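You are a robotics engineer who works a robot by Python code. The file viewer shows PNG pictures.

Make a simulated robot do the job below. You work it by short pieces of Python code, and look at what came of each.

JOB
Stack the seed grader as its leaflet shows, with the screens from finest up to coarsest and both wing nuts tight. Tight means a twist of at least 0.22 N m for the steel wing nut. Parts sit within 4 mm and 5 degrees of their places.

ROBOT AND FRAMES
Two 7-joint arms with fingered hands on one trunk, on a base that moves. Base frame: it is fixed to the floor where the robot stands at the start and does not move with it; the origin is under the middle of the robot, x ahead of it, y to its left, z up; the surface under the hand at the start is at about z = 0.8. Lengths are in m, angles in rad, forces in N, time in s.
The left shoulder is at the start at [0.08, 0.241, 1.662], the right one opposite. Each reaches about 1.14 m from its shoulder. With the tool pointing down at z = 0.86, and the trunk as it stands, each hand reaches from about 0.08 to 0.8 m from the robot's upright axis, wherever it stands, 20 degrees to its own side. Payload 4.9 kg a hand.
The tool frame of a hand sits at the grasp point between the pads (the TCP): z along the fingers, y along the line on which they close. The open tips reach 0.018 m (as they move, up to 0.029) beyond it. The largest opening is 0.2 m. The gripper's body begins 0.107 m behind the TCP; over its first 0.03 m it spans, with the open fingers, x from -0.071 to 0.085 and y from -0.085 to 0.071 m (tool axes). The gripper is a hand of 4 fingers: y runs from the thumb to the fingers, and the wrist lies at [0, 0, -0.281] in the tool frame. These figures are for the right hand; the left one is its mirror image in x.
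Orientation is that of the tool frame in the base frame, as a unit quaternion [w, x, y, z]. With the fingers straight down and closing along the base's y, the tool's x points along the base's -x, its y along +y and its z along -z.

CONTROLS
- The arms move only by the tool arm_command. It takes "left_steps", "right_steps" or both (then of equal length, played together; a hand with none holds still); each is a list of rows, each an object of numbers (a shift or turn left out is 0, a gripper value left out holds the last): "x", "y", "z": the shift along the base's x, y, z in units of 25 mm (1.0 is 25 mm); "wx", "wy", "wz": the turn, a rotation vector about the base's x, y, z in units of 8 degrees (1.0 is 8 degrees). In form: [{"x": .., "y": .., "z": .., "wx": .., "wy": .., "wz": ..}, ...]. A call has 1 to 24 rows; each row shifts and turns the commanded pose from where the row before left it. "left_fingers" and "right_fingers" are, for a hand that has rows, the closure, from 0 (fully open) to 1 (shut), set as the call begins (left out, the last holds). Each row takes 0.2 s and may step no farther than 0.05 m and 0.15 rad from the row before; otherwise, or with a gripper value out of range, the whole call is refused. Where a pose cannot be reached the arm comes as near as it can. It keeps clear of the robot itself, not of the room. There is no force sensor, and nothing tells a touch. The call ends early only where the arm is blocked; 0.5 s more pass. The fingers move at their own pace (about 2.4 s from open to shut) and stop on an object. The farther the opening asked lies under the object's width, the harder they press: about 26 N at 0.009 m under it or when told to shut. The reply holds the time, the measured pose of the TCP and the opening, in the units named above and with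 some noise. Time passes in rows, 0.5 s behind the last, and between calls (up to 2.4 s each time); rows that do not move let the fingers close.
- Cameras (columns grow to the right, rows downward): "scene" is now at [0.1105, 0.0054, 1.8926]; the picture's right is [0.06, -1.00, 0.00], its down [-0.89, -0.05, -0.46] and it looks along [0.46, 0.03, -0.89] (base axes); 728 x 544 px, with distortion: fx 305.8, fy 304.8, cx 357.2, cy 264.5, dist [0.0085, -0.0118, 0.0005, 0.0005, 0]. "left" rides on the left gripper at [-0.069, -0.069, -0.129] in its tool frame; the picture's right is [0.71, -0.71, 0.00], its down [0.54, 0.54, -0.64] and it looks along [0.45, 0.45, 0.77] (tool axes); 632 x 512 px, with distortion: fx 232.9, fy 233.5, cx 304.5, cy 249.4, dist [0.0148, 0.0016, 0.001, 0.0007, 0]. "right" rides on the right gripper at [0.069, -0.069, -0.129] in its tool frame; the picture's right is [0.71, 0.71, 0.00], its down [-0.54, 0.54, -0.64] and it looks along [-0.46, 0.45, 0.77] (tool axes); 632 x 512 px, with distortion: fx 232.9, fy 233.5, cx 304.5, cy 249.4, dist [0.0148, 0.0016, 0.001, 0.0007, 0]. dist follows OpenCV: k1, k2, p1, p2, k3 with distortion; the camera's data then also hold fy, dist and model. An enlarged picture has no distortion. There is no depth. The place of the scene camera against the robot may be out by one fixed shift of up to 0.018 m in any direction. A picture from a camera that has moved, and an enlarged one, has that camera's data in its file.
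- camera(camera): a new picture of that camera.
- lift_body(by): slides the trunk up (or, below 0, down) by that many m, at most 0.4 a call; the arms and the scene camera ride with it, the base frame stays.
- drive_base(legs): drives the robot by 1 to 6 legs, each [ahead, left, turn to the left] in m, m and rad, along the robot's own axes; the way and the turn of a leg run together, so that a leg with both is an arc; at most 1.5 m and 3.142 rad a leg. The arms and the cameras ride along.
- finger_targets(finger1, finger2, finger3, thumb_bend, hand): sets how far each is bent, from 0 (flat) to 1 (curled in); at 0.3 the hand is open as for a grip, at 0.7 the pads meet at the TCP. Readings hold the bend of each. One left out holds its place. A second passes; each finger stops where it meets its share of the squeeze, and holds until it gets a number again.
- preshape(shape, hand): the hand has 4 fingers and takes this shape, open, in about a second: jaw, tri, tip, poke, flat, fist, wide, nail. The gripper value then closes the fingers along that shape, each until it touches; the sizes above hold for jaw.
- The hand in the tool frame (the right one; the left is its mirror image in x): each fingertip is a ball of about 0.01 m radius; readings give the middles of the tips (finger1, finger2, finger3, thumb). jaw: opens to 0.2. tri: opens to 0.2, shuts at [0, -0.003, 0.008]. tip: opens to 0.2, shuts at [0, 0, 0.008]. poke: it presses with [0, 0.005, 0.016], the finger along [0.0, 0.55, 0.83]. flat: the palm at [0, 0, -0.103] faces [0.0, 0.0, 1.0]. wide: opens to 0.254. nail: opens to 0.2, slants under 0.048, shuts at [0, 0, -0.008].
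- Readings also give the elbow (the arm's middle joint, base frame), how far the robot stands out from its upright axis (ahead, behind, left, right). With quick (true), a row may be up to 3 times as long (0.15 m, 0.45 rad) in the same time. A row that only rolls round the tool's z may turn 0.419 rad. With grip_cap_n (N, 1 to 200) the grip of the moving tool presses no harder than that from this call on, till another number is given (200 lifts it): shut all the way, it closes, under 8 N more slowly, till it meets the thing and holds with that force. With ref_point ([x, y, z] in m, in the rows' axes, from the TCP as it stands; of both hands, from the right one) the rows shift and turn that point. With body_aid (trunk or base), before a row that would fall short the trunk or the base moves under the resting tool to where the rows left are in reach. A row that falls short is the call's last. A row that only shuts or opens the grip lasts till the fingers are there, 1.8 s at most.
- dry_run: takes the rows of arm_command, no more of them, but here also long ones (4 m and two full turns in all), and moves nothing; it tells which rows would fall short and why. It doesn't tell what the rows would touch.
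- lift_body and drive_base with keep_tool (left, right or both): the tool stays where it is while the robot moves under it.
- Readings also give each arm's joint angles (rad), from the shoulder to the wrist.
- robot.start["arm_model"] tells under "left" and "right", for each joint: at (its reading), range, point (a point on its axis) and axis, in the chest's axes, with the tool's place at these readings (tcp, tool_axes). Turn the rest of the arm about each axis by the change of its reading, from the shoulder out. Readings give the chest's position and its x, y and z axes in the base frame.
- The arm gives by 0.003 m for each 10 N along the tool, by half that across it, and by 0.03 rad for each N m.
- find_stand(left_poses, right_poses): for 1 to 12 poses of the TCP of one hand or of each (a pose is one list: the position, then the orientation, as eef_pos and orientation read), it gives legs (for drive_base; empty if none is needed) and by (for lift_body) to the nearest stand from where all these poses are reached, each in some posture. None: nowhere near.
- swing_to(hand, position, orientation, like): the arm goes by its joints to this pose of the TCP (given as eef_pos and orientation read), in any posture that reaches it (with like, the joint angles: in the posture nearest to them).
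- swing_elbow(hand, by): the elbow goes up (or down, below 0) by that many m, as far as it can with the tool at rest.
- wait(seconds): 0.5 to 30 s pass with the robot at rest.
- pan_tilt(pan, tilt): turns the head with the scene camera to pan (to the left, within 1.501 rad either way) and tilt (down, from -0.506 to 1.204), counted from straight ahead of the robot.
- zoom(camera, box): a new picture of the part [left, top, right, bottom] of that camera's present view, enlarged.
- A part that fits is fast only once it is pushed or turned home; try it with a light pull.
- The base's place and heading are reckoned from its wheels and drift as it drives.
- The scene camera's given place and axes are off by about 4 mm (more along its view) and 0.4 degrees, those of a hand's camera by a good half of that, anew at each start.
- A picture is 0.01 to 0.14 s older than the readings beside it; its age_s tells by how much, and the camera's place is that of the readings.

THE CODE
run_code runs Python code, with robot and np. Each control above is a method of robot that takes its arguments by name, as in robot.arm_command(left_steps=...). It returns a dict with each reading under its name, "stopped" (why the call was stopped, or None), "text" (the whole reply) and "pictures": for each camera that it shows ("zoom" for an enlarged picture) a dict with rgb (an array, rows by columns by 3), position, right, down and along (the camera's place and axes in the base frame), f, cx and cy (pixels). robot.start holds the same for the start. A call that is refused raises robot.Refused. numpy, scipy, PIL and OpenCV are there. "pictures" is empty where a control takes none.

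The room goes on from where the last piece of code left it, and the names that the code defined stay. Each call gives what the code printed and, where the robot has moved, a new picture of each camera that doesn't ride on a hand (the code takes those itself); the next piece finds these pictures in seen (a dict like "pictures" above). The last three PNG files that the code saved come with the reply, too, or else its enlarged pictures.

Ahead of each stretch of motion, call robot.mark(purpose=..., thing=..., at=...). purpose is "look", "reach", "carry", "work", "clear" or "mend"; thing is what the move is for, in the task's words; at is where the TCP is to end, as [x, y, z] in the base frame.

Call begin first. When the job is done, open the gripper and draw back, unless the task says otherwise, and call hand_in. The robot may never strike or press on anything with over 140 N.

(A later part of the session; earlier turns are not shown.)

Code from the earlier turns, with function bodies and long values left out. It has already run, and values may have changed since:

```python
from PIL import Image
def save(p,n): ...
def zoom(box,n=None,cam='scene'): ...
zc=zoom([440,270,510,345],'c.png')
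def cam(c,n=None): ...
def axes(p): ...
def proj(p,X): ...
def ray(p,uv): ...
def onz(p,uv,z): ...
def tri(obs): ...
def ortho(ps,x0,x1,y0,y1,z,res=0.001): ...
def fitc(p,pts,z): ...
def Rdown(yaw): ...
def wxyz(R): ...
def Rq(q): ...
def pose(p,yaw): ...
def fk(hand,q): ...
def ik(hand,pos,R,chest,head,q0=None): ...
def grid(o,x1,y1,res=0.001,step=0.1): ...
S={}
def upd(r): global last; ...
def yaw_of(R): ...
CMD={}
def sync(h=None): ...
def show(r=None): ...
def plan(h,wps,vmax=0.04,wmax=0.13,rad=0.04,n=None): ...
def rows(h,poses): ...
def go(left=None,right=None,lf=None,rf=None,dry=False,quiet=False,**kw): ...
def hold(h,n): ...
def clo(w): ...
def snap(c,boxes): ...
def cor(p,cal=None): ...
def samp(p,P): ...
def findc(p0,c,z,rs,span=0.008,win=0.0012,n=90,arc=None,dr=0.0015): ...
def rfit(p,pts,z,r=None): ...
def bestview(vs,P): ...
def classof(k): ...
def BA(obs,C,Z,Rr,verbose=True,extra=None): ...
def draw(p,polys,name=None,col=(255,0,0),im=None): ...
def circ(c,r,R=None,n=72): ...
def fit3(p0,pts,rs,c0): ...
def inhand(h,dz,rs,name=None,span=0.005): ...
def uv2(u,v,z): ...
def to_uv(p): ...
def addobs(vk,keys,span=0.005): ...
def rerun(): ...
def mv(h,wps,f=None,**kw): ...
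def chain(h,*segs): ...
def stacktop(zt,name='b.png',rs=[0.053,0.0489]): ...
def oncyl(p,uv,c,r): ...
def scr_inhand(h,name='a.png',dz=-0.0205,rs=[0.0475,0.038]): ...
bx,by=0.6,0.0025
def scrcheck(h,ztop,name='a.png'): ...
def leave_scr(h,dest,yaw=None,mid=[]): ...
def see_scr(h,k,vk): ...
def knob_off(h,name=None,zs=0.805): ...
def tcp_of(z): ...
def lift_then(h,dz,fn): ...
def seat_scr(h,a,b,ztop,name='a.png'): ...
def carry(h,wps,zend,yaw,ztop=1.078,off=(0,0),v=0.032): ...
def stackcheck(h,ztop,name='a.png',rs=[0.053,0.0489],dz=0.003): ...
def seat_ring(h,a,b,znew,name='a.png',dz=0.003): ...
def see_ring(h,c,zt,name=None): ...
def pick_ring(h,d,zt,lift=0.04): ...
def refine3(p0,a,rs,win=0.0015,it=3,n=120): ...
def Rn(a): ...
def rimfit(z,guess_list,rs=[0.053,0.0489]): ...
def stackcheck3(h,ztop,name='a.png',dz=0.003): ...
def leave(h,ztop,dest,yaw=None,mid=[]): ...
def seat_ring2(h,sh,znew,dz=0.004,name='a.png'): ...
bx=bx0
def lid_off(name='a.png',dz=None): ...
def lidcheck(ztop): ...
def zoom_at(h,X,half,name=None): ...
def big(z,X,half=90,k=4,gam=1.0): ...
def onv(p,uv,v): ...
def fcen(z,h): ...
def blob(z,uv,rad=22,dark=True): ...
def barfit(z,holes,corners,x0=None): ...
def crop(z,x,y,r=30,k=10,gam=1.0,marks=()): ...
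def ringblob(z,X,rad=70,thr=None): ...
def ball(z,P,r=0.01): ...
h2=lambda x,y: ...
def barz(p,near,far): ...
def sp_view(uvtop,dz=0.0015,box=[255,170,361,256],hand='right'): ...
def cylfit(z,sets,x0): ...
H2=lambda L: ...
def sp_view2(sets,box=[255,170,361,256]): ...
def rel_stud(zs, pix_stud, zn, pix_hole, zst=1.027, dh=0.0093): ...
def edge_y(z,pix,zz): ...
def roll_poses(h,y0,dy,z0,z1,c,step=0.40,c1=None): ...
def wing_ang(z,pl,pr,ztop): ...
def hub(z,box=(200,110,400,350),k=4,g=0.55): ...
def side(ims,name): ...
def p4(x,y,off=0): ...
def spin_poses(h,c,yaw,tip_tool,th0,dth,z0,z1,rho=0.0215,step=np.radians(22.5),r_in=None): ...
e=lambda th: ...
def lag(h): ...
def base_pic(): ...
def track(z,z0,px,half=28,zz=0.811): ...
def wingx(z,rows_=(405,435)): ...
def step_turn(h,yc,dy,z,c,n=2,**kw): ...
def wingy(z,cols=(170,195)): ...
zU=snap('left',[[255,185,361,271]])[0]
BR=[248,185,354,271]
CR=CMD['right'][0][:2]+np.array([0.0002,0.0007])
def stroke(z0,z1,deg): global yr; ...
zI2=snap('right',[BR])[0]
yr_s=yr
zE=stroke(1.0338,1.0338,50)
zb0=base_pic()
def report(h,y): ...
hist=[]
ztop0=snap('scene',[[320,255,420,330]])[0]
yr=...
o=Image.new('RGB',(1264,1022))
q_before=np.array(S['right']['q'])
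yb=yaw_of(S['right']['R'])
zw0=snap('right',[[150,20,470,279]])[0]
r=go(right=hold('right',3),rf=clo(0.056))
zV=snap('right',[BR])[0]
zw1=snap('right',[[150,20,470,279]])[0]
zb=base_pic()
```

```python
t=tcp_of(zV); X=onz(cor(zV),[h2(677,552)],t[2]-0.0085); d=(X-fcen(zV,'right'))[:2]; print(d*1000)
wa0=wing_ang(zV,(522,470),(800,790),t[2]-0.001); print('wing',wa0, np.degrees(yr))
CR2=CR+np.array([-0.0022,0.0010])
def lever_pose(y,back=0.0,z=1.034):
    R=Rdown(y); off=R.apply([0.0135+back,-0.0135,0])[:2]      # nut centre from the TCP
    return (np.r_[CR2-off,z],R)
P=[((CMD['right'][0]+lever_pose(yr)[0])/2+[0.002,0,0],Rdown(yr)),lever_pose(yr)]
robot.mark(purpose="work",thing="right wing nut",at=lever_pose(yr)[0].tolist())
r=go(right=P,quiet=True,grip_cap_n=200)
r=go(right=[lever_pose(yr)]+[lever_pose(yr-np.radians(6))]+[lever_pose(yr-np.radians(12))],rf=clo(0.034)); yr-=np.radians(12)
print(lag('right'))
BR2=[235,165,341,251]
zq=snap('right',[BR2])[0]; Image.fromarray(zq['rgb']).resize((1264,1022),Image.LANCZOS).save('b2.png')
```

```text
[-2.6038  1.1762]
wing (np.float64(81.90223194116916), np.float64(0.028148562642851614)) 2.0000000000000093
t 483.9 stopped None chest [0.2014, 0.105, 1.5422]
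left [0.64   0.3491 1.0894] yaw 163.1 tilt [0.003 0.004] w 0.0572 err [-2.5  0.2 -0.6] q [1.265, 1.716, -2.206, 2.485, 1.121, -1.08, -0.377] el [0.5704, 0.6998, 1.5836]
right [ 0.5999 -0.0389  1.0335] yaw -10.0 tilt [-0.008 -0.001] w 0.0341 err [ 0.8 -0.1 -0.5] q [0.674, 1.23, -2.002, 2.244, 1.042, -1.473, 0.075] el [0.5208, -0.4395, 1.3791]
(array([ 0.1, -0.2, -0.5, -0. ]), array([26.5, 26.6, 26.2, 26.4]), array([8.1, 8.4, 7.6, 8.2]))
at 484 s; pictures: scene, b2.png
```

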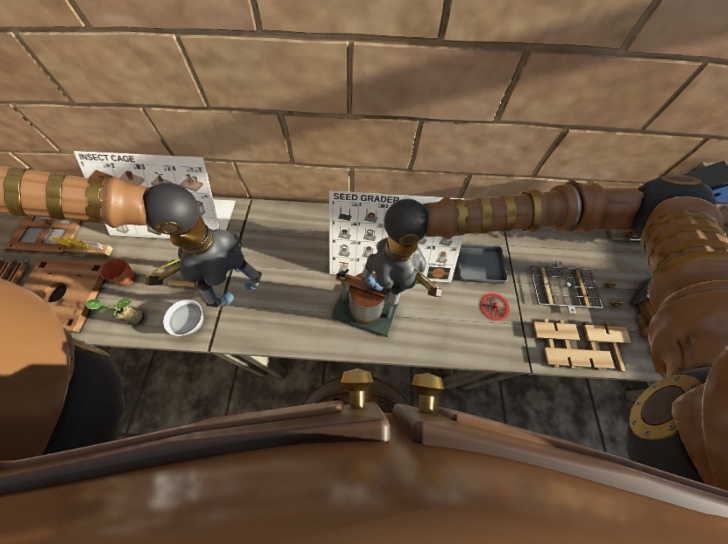

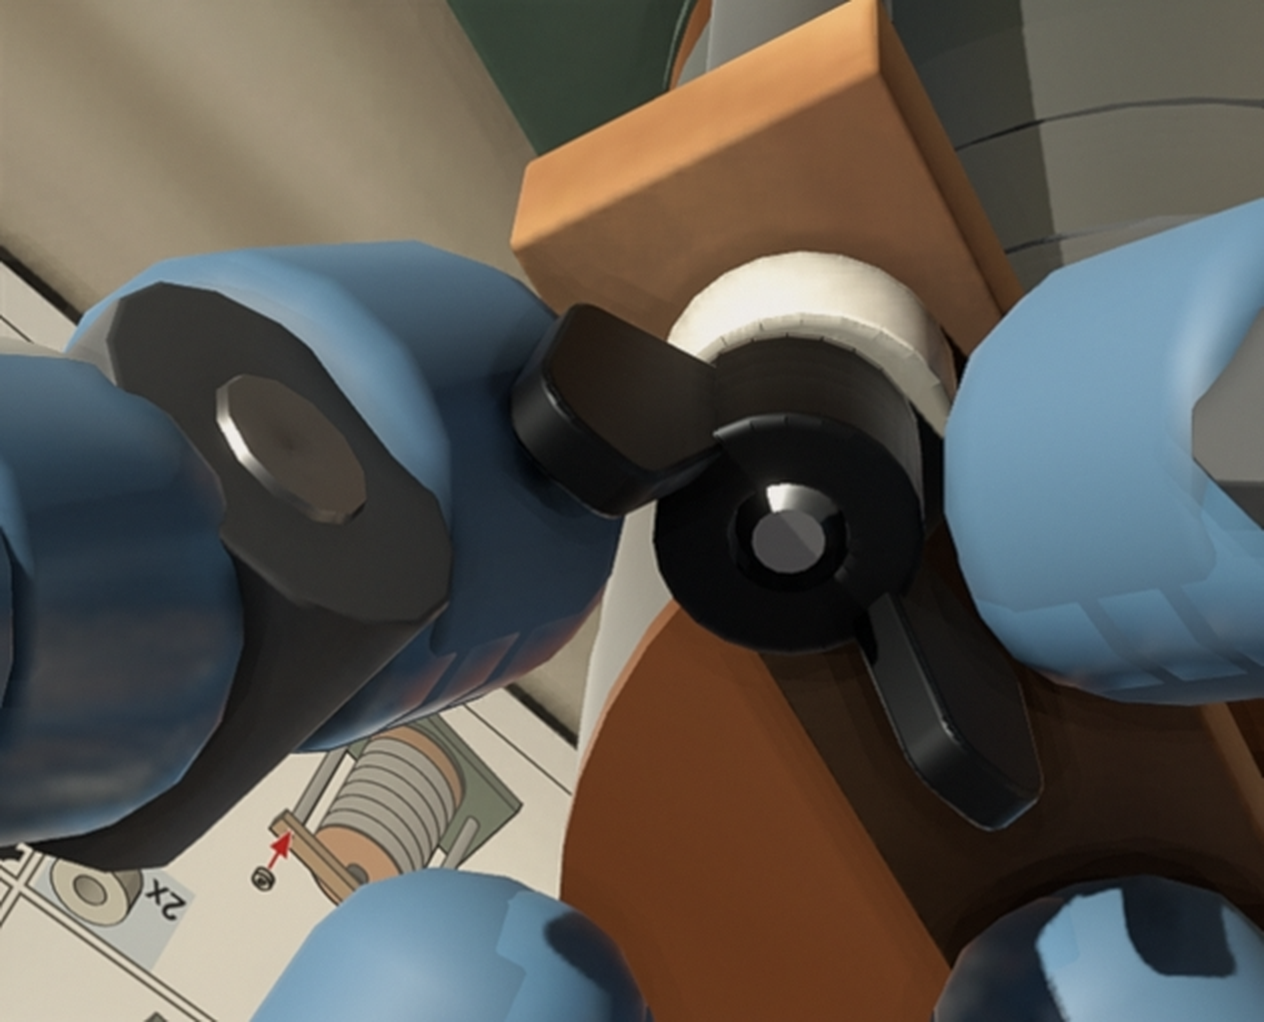

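```python
hist=[]; zb0=base_pic(); ztop0=snap('scene',[[320,255,420,330]])[0]; back=0.0
def lever_step(deg,b1):
    global yr,back
    P=[lever_pose(yr-np.radians(deg)*(i+1)/2,back+(b1-back)*(i+1)/2) for i in range(2)]
    go(right=P,quiet=True); yr-=np.radians(deg); back=b1
    zq=snap('right',[BR2])[0]; zb=base_pic(); zt=snap('scene',[[320,255,420,330]])[0]
    ye=(np.degrees(yaw_of(S['right']['R'])-yr)+180)%360-180
    tb=track(zb,zb0,(570,360)); tt=track(zt,ztop0,(164,138),half=35,zz=1.027)
    print(round(np.degrees(yr)),'yaw err %.2f'%ye,'base',track(zb,zb0,(75,195)),tb,'top',tt,lag('right'),'err',np.round((S['right']['p']-CMD['right'][0])*1000,1),last['stopped'])
    hist.append(zq); return ye,np.linalg.norm(tb[0])
for deg,b in ((12,0.0005),(10,0.0012)):
    ye,mvd=lever_step(deg,b)
    if ye>0.9 or mvd>3: break
side([Image.fromarray(q['rgb']) for q in hist],'cmp.png')
```

```text
-22 yaw err 0.21 base (array([ 0., -0.]), 0.99) (array([ 0., -0.]), 1.0) top (array([ 0., -0.]), 0.99) (array([ 0.5, -0.2, -0.5, -0. ]), array([27.7, 26.6, 26.2, 26.4]), array([8.3, 8.4, 7.6, 8.2])) err [ 1.4 -0.5  0.2] None
-32 yaw err 0.53 base (array([0.2, 0. ]), 0.99) (array([0.2, 0. ]), 1.0) top (array([0.2, 0. ]), 0.93) (array([ 1.5, -0.2, -0.5, -0.1]), array([31.8, 26.6, 26.2, 25.8]), array([9.5, 8.4, 7.6, 8. ])) err [ 2.3 -0.6  0.8] None
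at 486 s; pictures: scene, cmp.png
```

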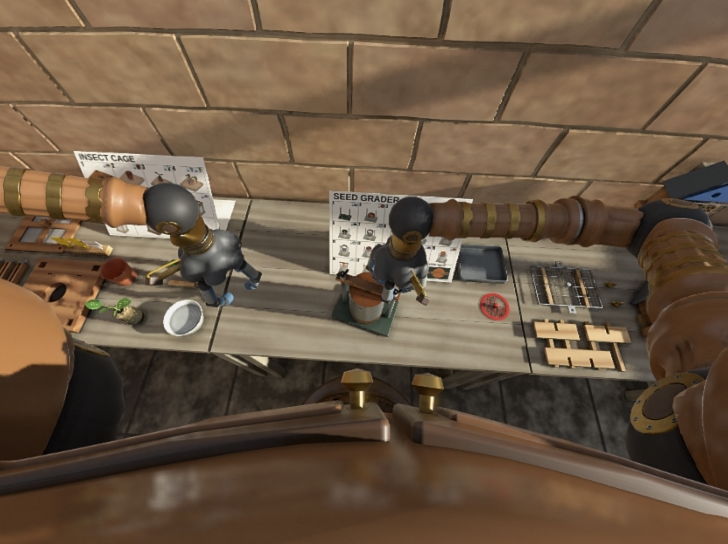

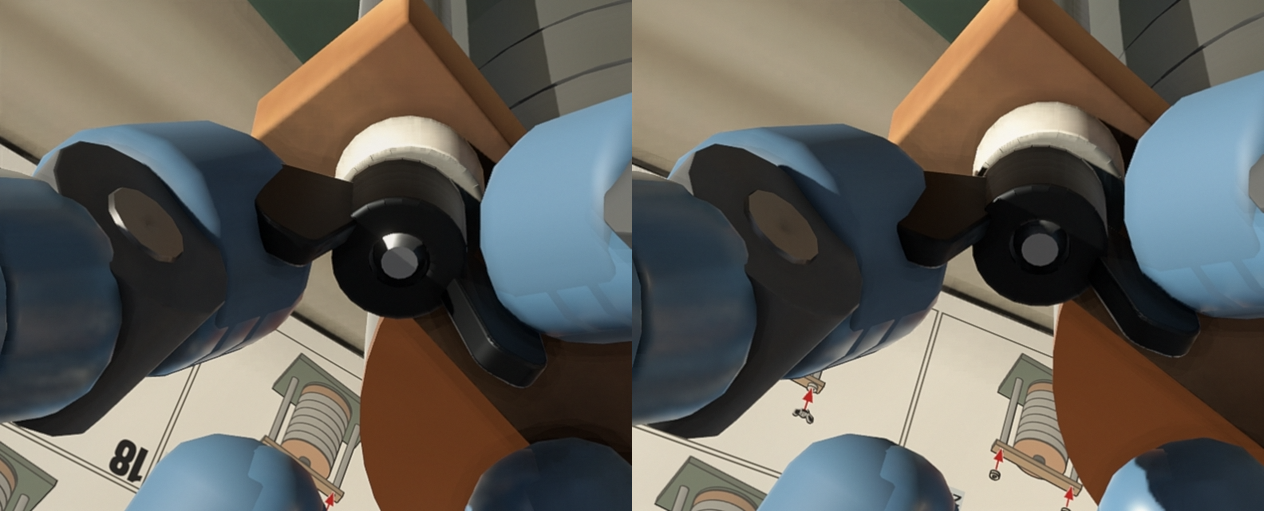

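```python
print(last['right_bend'])
r=upd(robot.finger_targets(finger1=0.657,hand='right'))
print(r['right_bend'],lag('right'),'yaw err',(np.degrees(yaw_of(S['right']['R'])-yr)+180)%360-180, track(base_pic(),zb0,(570,360)))
hist=[snap('right',[BR2])[0]]
ye,mvd=lever_step(9,0.0012)
side([Image.fromarray(q['rgb']) for q in hist],'cmp.png')
```

```text
[0.61, 0.63, 0.63, 0.63]
[0.61, 0.63, 0.63, 0.63] (array([ 0.7, -0.2, -0.5, -0.1]), array([31.1, 26.6, 26.2, 25.8]), array([10.8,  8.4,  7.6,  8. ])) yaw err 0.4241587869431953 (array([-0.2,  0.1]), 1.0)
-41 yaw err 0.76 base (array([-0. ,  0.2]), 0.99) (array([-0.6,  0.7]), 0.99) top (array([-11.7, -62.1]), 0.71) (array([ 3.2, -0.2, -0.5, -0.1]), array([34.3, 26.6, 26.2, 25.8]), array([11.7,  8.4,  7.6,  8. ])) err [ 2.  -0.7 -0.9] None
at 487 s; pictures: scene, cmp.png
```

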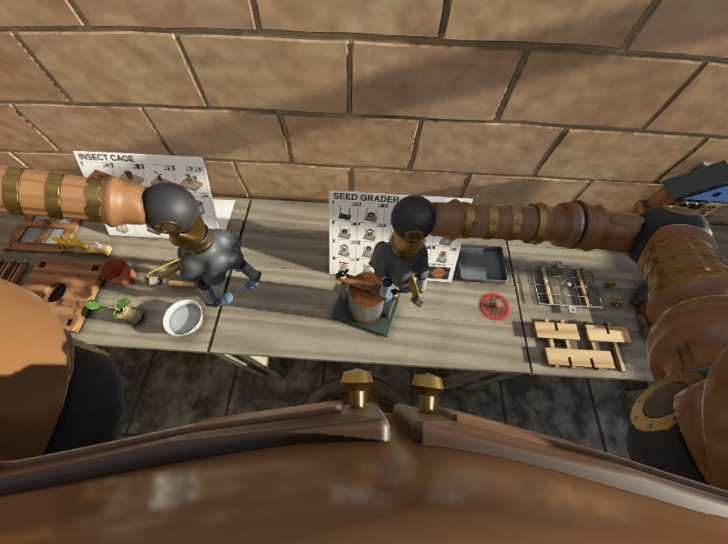

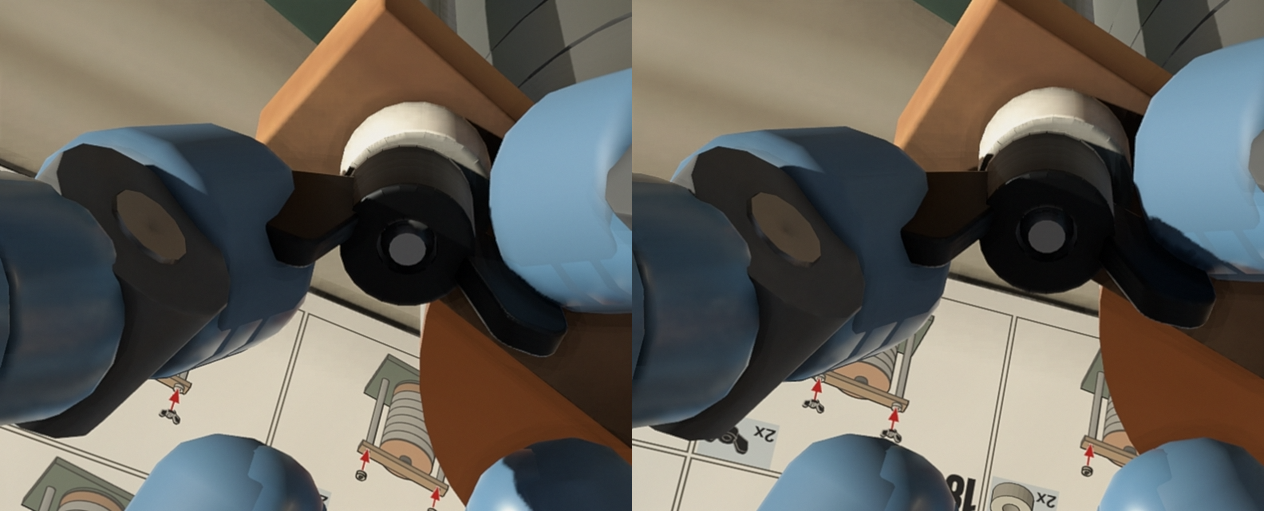

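```python
zq=hist[-1]; Image.fromarray(np.uint8(255*(zq['rgb']/255.)**0.65)).resize((1264,1022),Image.LANCZOS).save('b2.png')
zt=snap('scene',[[320,255,420,330]])[0]; save(zt,'sc.png')
```

```text
at 487 s; pictures: b2.png, sc.png
```

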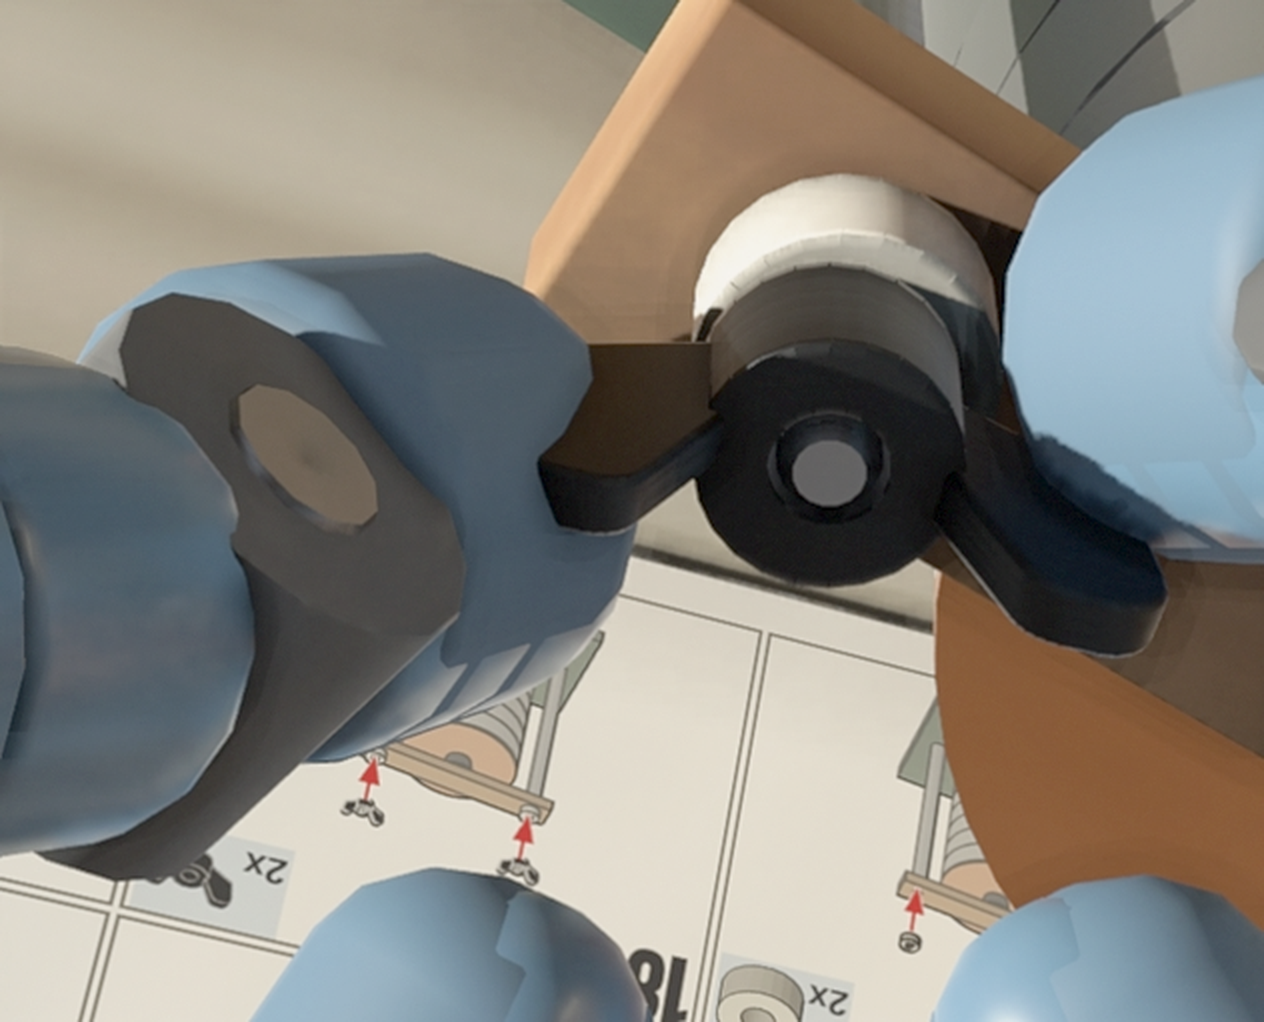

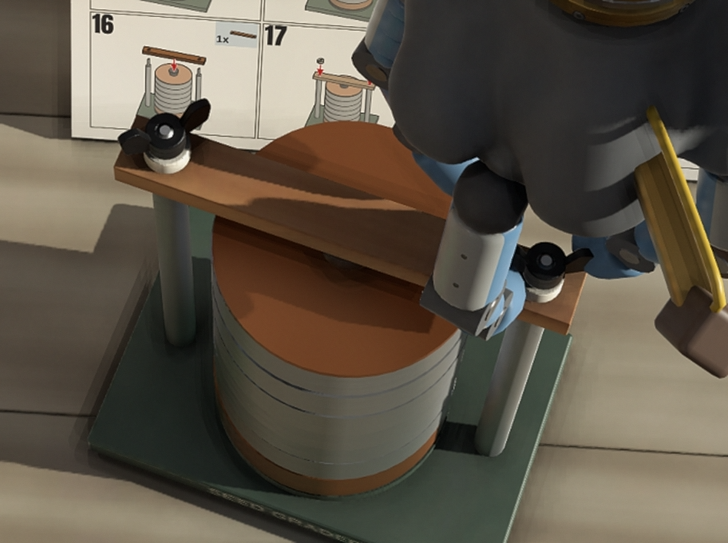

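```python
t=tcp_of(zq)
print('now',wing_ang(zq,(595,503),(1085,625),t[2]-0.001),'before',wa0)
def bar_ang(z,a,b): 
    A,B=onz(cor(z),[h2(*a),h2(*b)],1.0095); d=B-A; return np.degrees(np.arctan2(d[1],d[0]))%180
print(bar_ang(zq,(940,570),(1260,753)), bar_ang(zV,(595,645),(725,1015)))
print(zq['f'],t)
```

```text
now (np.float64(78.78969300152163), np.float64(0.02711358052644288)) before (np.float64(81.90223194116916), np.float64(0.028148562642851614))
61.8311162574937 61.86022457484539
1387.6 [ 0.604  -0.0508  1.0362]
at 487 s; pictures: none, as the robot has not moved
```

```python
def lpose(y,ox,oy,z):
    R=Rdown(y); return (np.r_[CR2-R.apply([ox,oy,0])[:2],z],R)
def lmove(y1,o1,z1,n):
    global yr,oc,zc
    P=[lpose(yr+(y1-yr)*k,*(np.array(oc)+(np.array(o1)-oc)*k),zc+(z1-zc)*k) for k in np.arange(1,n+1)/n]
    r=go(right=P,quiet=True); yr,oc,zc=y1,np.array(o1),z1; return r
oc=np.array([0.0147,-0.0135]); zc=1.034
CR2=CR2+np.array([-0.0005,0.0006])
lmove(np.radians(-3),[0.0122,-0.0135],1.0362,5)
r=upd(robot.finger_targets(finger1=0.66,hand='right'))
print(r['right_bend'],lag('right'),'yaw err',(np.degrees(yaw_of(S['right']['R'])-yr)+180)%360-180, track(base_pic(),zb0,(570,360)))
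zq=snap('right',[BR2])[0]; Image.fromarray(np.uint8(255*(zq['rgb']/255.)**0.65)).resize((1264,1022),Image.LANCZOS).save('b2.png')
```

```text
[0.66, 0.63, 0.63, 0.63] (array([-3.4, -0.2, -0.5,  0.4]), array([19.5, 26.6, 26.2, 28.4]), array([9.8, 8.4, 7.6, 8.8])) yaw err -0.09329782574627643 (array([-0.5,  0.6]), 0.99)
at 490 s; pictures: scene, b2.png
```

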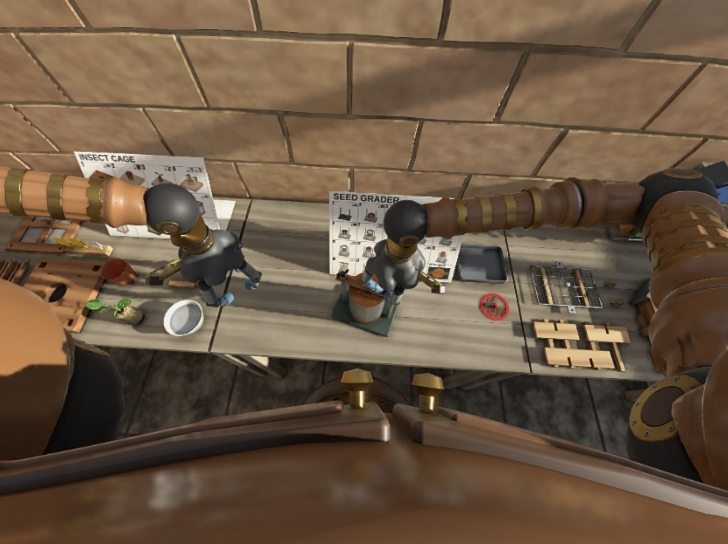

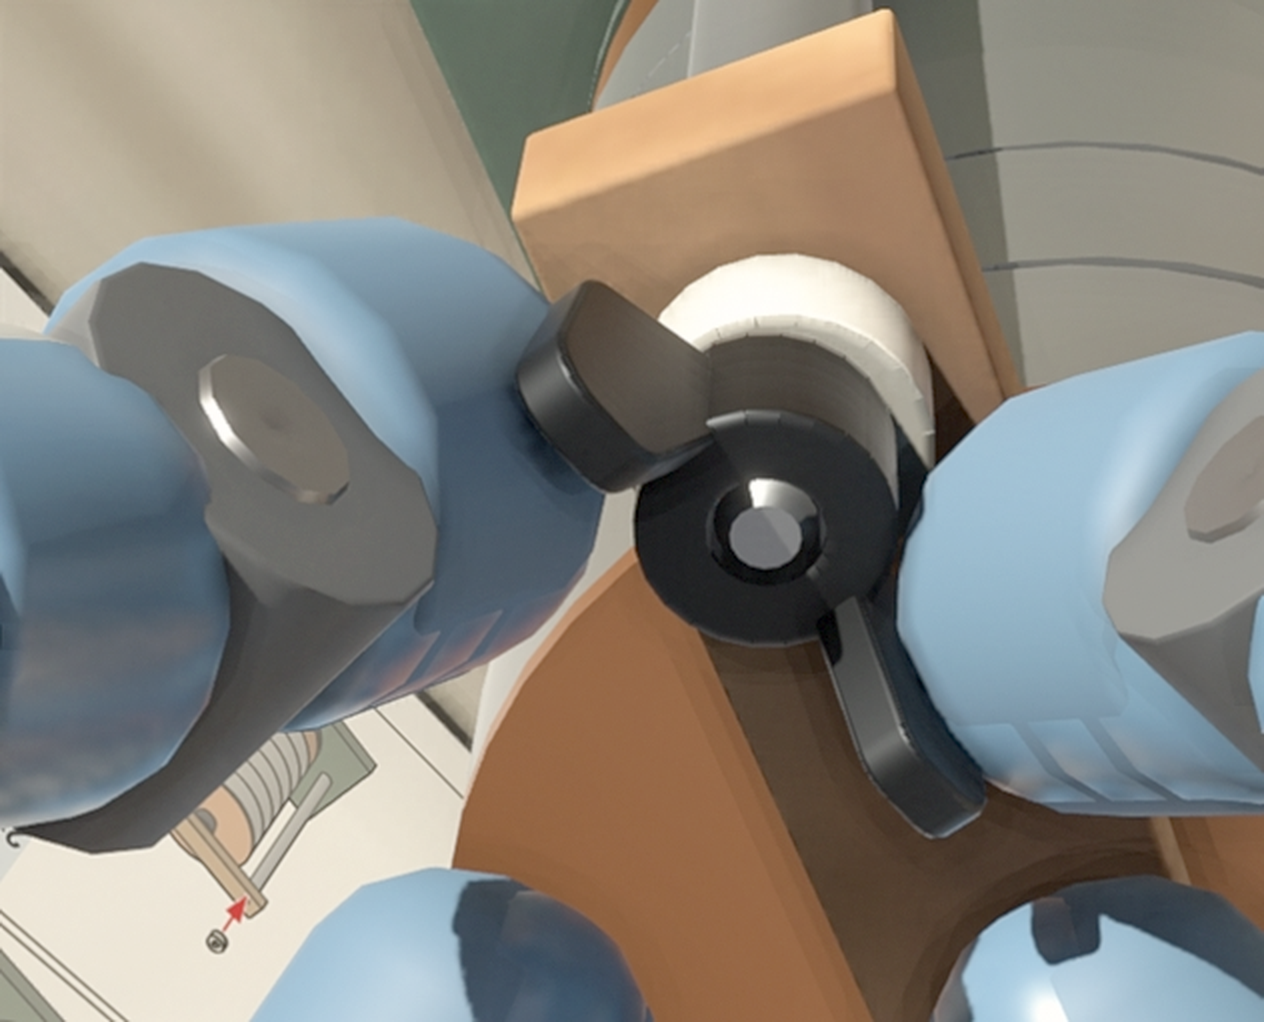

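```python
r=upd(robot.finger_targets(thumb_bend=0.642,hand='right')); print(r['right_bend'],lag('right'))
hist=[]
def rep():
    zq=snap('right',[BR2])[0]; zb=base_pic(); hist.append(zq)
    ye=(np.degrees(yaw_of(S['right']['R'])-yr)+180)%360-180; tb=track(zb,zb0,(570,360))
    print(round(np.degrees(yr)),'yaw err %.2f'%ye,'base',track(zb,zb0,(75,195)),tb,lag('right'),'err',np.round((S['right']['p']-CMD['right'][0])*1000,1),last['stopped'])
    return ye,np.linalg.norm(tb[0])
for y1,o1,n in ((-22,[0.0140,-0.0122],3),(-34,[0.0153,-0.0124],2)):
    lmove(np.radians(y1),o1,1.0362,n); ye,mvd=rep()
    if ye>0.95 or mvd>3.5: break
side([Image.fromarray(np.uint8(255*(q['rgb']/255.)**0.7)) for q in hist],'cmp.png')
```

```text
[0.66, 0.63, 0.63, 0.64] (array([-6.5, -0.2, -0.5, -0.3]), array([19.9, 26.6, 26.2, 22.9]), array([8.5, 8.4, 7.6, 8.3]))
-22 yaw err 0.21 base (array([ 0.4, -0. ]), 0.99) (array([-0.3,  0.4]), 0.99) (array([-1.5, -0.2, -0.5, -0. ]), array([24.3, 26.6, 26.2, 23.2]), array([10.7,  8.4,  7.6,  8.8])) err [-0.2 -0.7  1. ] None
-34 yaw err 0.54 base (array([0.4, 0.3]), 0.98) (array([-0.5,  0.5]), 1.0) (array([ 1.7, -0.2, -0.5, -0. ]), array([28.1, 26.6, 26.2, 23.2]), array([10.8,  8.4,  7.6,  8.8])) err [ 0.3 -1.6  2.5] None
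at 493 s; pictures: scene, cmp.png
```

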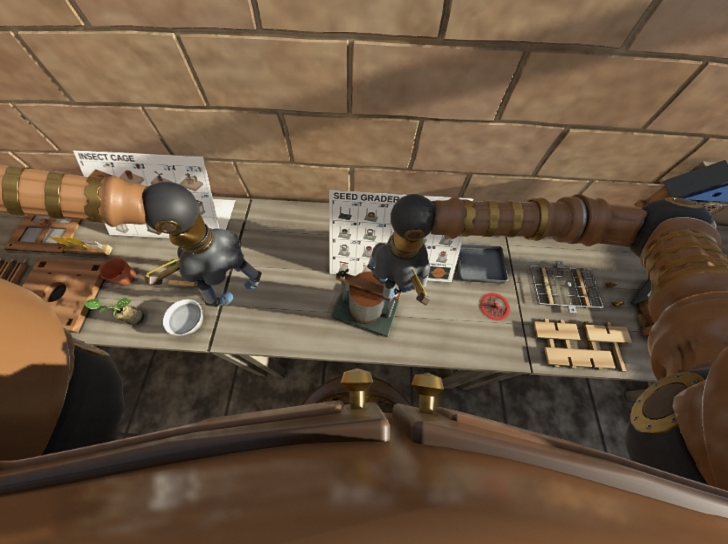

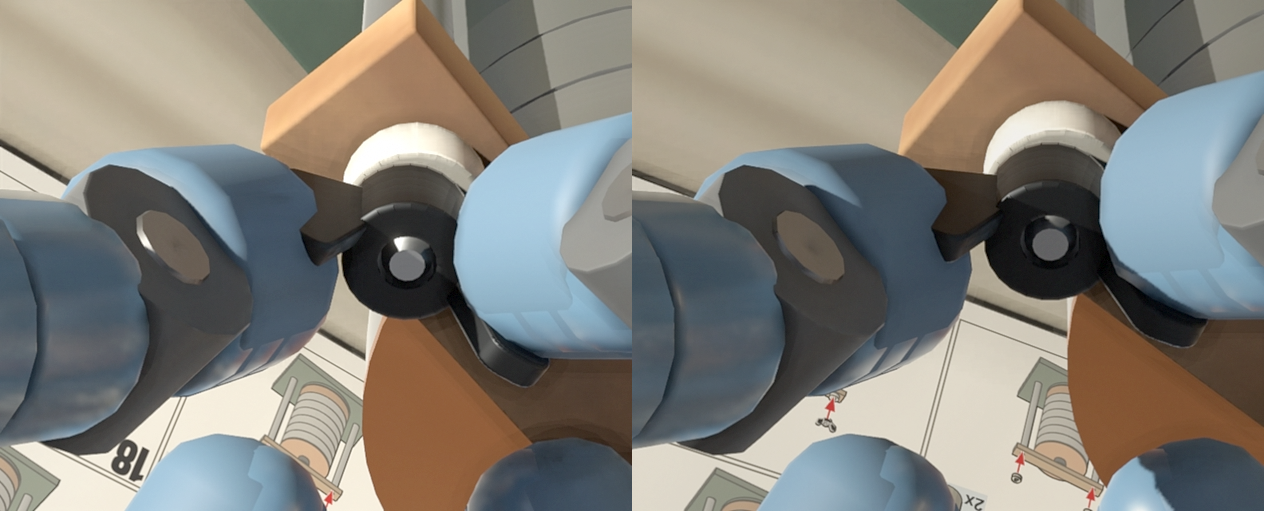

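```python
hist=[]
for y1,o1,n in ((-45,[0.0163,-0.0130],2),(-55,[0.0168,-0.0134],2)):
    lmove(np.radians(y1),o1,1.0362,n); ye,mvd=rep()
    if ye>1.0 or mvd>3.5 or lag('right')[1][0]>35: break
side([Image.fromarray(np.uint8(255*(q['rgb']/255.)**0.7)) for q in hist],'cmp.png')
zq=hist[-1]; Image.fromarray(np.uint8(255*(zq['rgb']/255.)**0.65)).resize((1264,1022),Image.LANCZOS).save('b2.png')
```

```text
-45 yaw err 1.21 base (array([0.3, 0. ]), 0.99) (array([-0.3,  0.5]), 0.99) (array([ 5.5, -0.2, -0.5, -0.2]), array([32.2, 26.6, 26.2, 23.4]), array([11.5,  8.4,  7.6,  5.7])) err [ 1.9 -0.4  2.1] None
at 494 s; pictures: scene, cmp.png, b2.png
```

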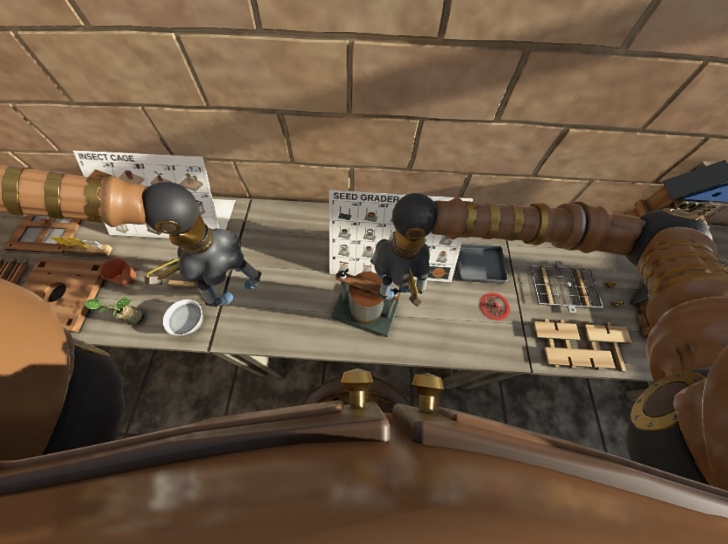

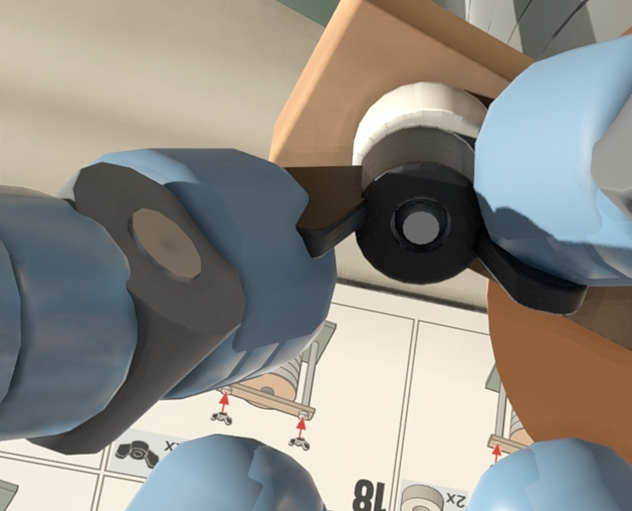

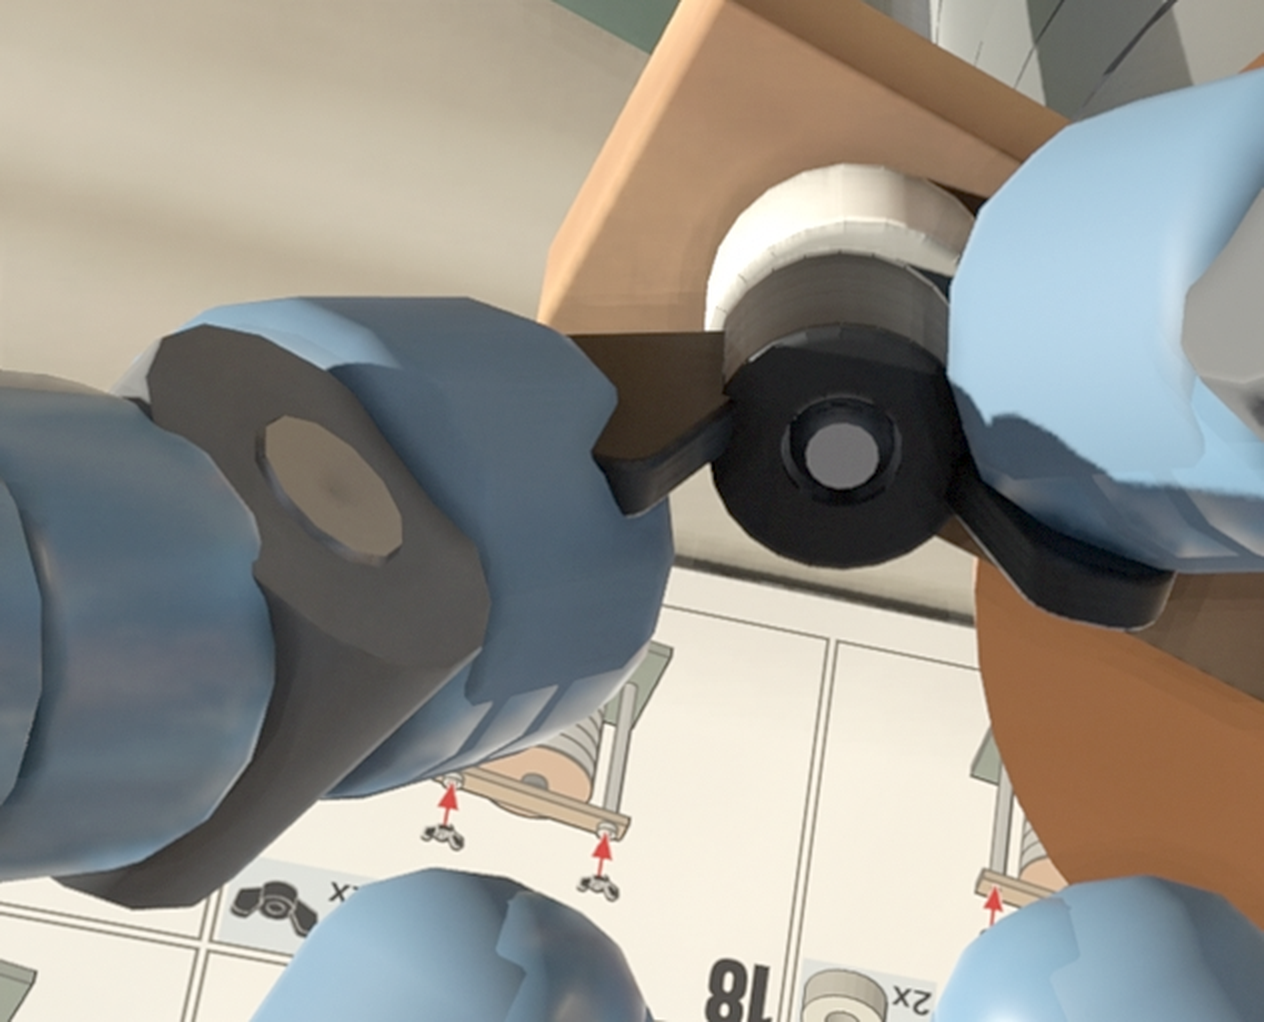

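```python
q_before=np.array(S['right']['q']); yb=yaw_of(S['right']['R'])
robot.mark(purpose="clear",thing="right wing nut",at=CMD['right'][0].tolist())
r=go(right=hold('right',3),rf=clo(0.085))
print('dq',np.array(S['right']['q'])-q_before,'dyaw',np.degrees(yaw_of(S['right']['R'])-yb), lag('right'))
zW=snap('right',[BR2])[0]
zb=base_pic(); print(track(zb,zb0,(75,195)),track(zb,zb0,(570,360)))
Image.fromarray(np.uint8(255*(zW['rgb']/255.)**0.7)).resize((1264,1022),Image.LANCZOS).save('b2.png')
```

```text
t 496.1 stopped None chest [0.201, 0.1042, 1.5409]
left [0.6402 0.3491 1.0893] yaw 163.1 tilt [0.002 0.002] w 0.0572 err [-2.3  0.2 -0.7] q [1.265, 1.719, -2.203, 2.487, 1.127, -1.08, -0.377] el [0.5688, 0.7, 1.5806]
right [ 0.6045 -0.0516  1.0362] yaw -45.0 tilt [-0.004  0.006] w 0.0845 err [ 0.8 -0.1  0. ] q [0.763, 1.121, -1.941, 2.251, 1.0, -1.587, 0.581] el [0.4862, -0.4517, 1.3322]
dq [ 0.    -0.005 -0.002  0.003 -0.009 -0.006  0.022] dyaw -1.2333647767044045 (array([ 0.3,  0.1,  0.2, -0.4]), array([51.9, 52.4, 52.8, 53.7]), array([8.2, 8.3, 8.3, 8.5]))
(array([0.4, 0.3]), 0.99) (array([-0.5,  0.5]), 0.99)
at 496 s; pictures: scene, b2.png
```

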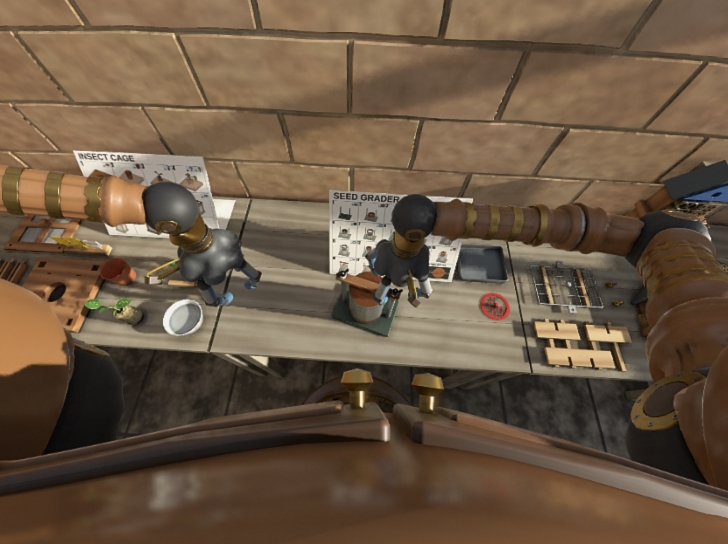

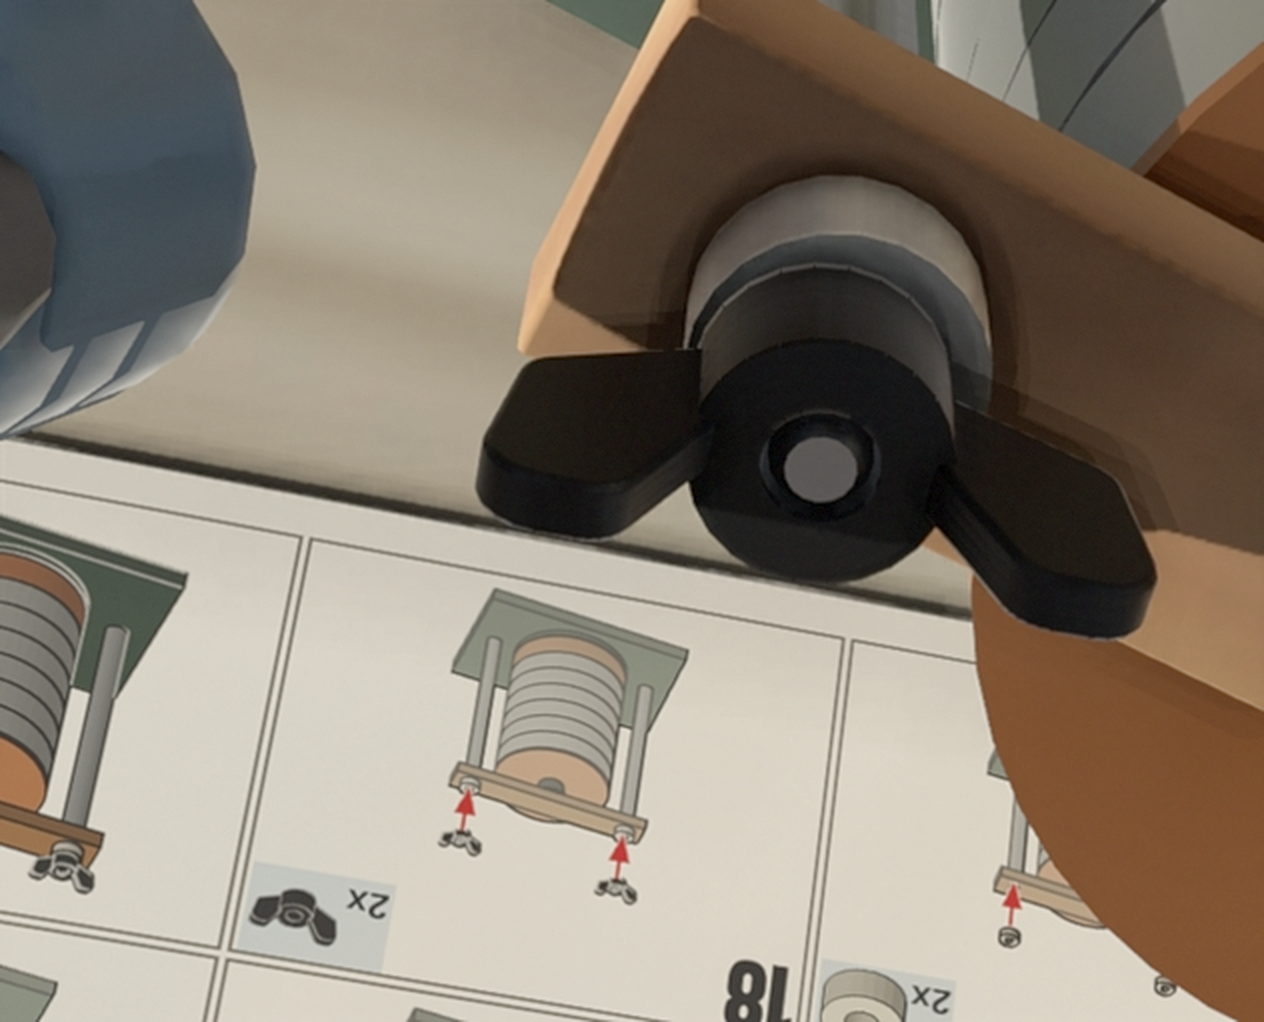

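```python
p=CMD['right'][0].copy()
end=uv2(0.56,-0.22,1.09)
robot.mark(purpose="clear",thing="seed grader",at=end.tolist())
P=plan('right',[(np.r_[p[:2],1.085],None),(uv2(0.57,-0.05,1.10),None),(end,None)],vmax=0.035)
a=robot.dry_run(right_steps=rows('right',P))['text']; print(len(P),a)
if 'every row is in reach' in a:
    r=go(right=P[:2],quiet=True)
    r=go(right=P[2:],left=hold('left',len(P)-2),rf=0.0,lf=0.0)
    zs=snap('scene',[[315,250,425,345]]); save(zs[0],'sc.png')
    zs2=snap('scene',[[300,180,540,360]]); save(zs2[0],'sc2.png')
```

```text
11 every row is in reach
right fingertips at the last pose, as now bent (base frame): [[0.47, -0.291, 1.082], [0.543, -0.291, 1.082], [0.544, -0.365, 1.081], [0.469, -0.365, 1.082]]
t 500.0 stopped None chest [0.2009, 0.1031, 1.5401]
left [0.6401 0.3488 1.0892] yaw 163.1 tilt [0.003 0.004] w 0.1993 err [-2.4 -0.1 -0.8] q [1.265, 1.719, -2.203, 2.484, 1.129, -1.079, -0.382] el [0.5688, 0.7, 1.5806]
right [ 0.5061 -0.3286  1.0898] yaw -45.0 tilt [-0.004  0.006] w 0.1995 err [ 1.2 -1.4 -0.2] q [1.52, 1.452, -2.033, 2.447, 1.138, -1.375, 0.012] el [0.1953, -0.592, 1.4707]
at 500 s; pictures: scene, sc.png, sc2.png
```

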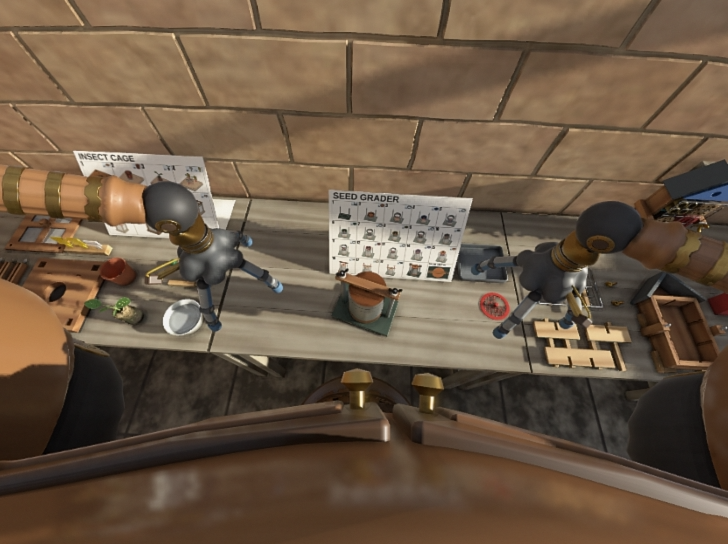

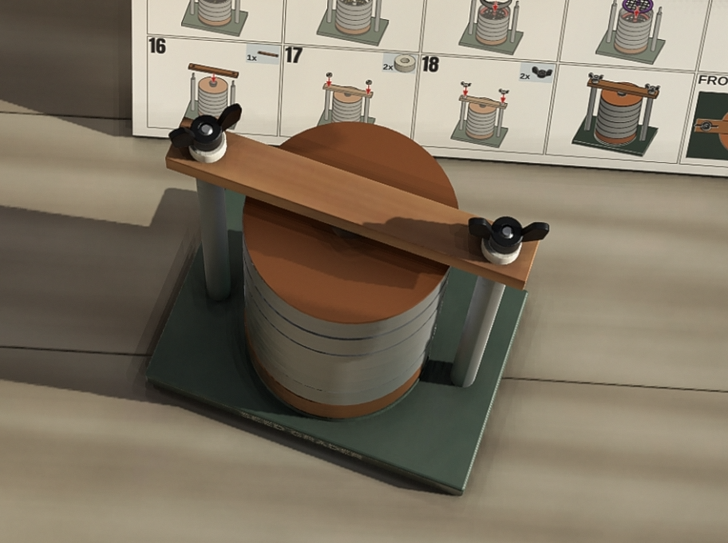

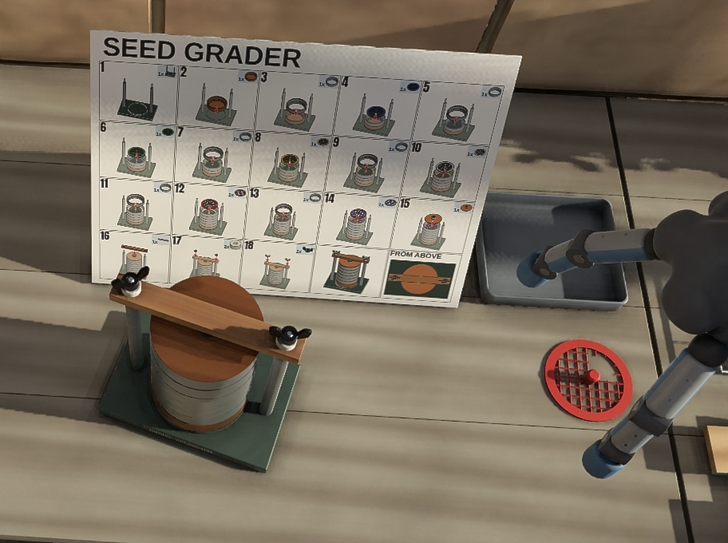

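```python
ps=cor(zs[0])
a=onz(ps,[(206,129)],1.027); b=onz(ps,[(508,233)],1.027); mid=(a+b)[:2]/2
print('studs',a,b,'mid',mid,'moved',np.linalg.norm(mid-[bx,by]),'turn',np.degrees(np.arctan2(*(a-b)[1::-1]))-78.5)
c,rr,e=fitc(ps,[(350,122),(400,132),(437,160),(457,200),(440,282),(400,313),(350,323),(300,310),(262,278),(244,225),(285,143)],0.98)
print('lid',c,rr,e,'off',(c-mid)*1000)
im=draw(zs[0],[circ(np.r_[mid,z_],rr) for z_ in (0.98,0.83)])
Image.fromarray(im).resize((1456,1086),Image.LANCZOS).save('sc.png')
zr=zoom_at('right',np.r_[mid,0.92],80,'r.png'); zl=zoom_at('left',np.r_[mid,0.92],80,'l.png')
```

```text
studs [0.6547 0.08   1.027 ] [ 0.5834 -0.0505  1.027 ] mid [0.6191 0.0147] moved 0.02266368792272695 turn -17.169275071805927
lid [0.6191 0.0141] 0.05299505477447552 0.0002993695349112004 off [ 0.0677 -0.6293]
at 500 s; pictures: sc.png, r.png, l.png
```

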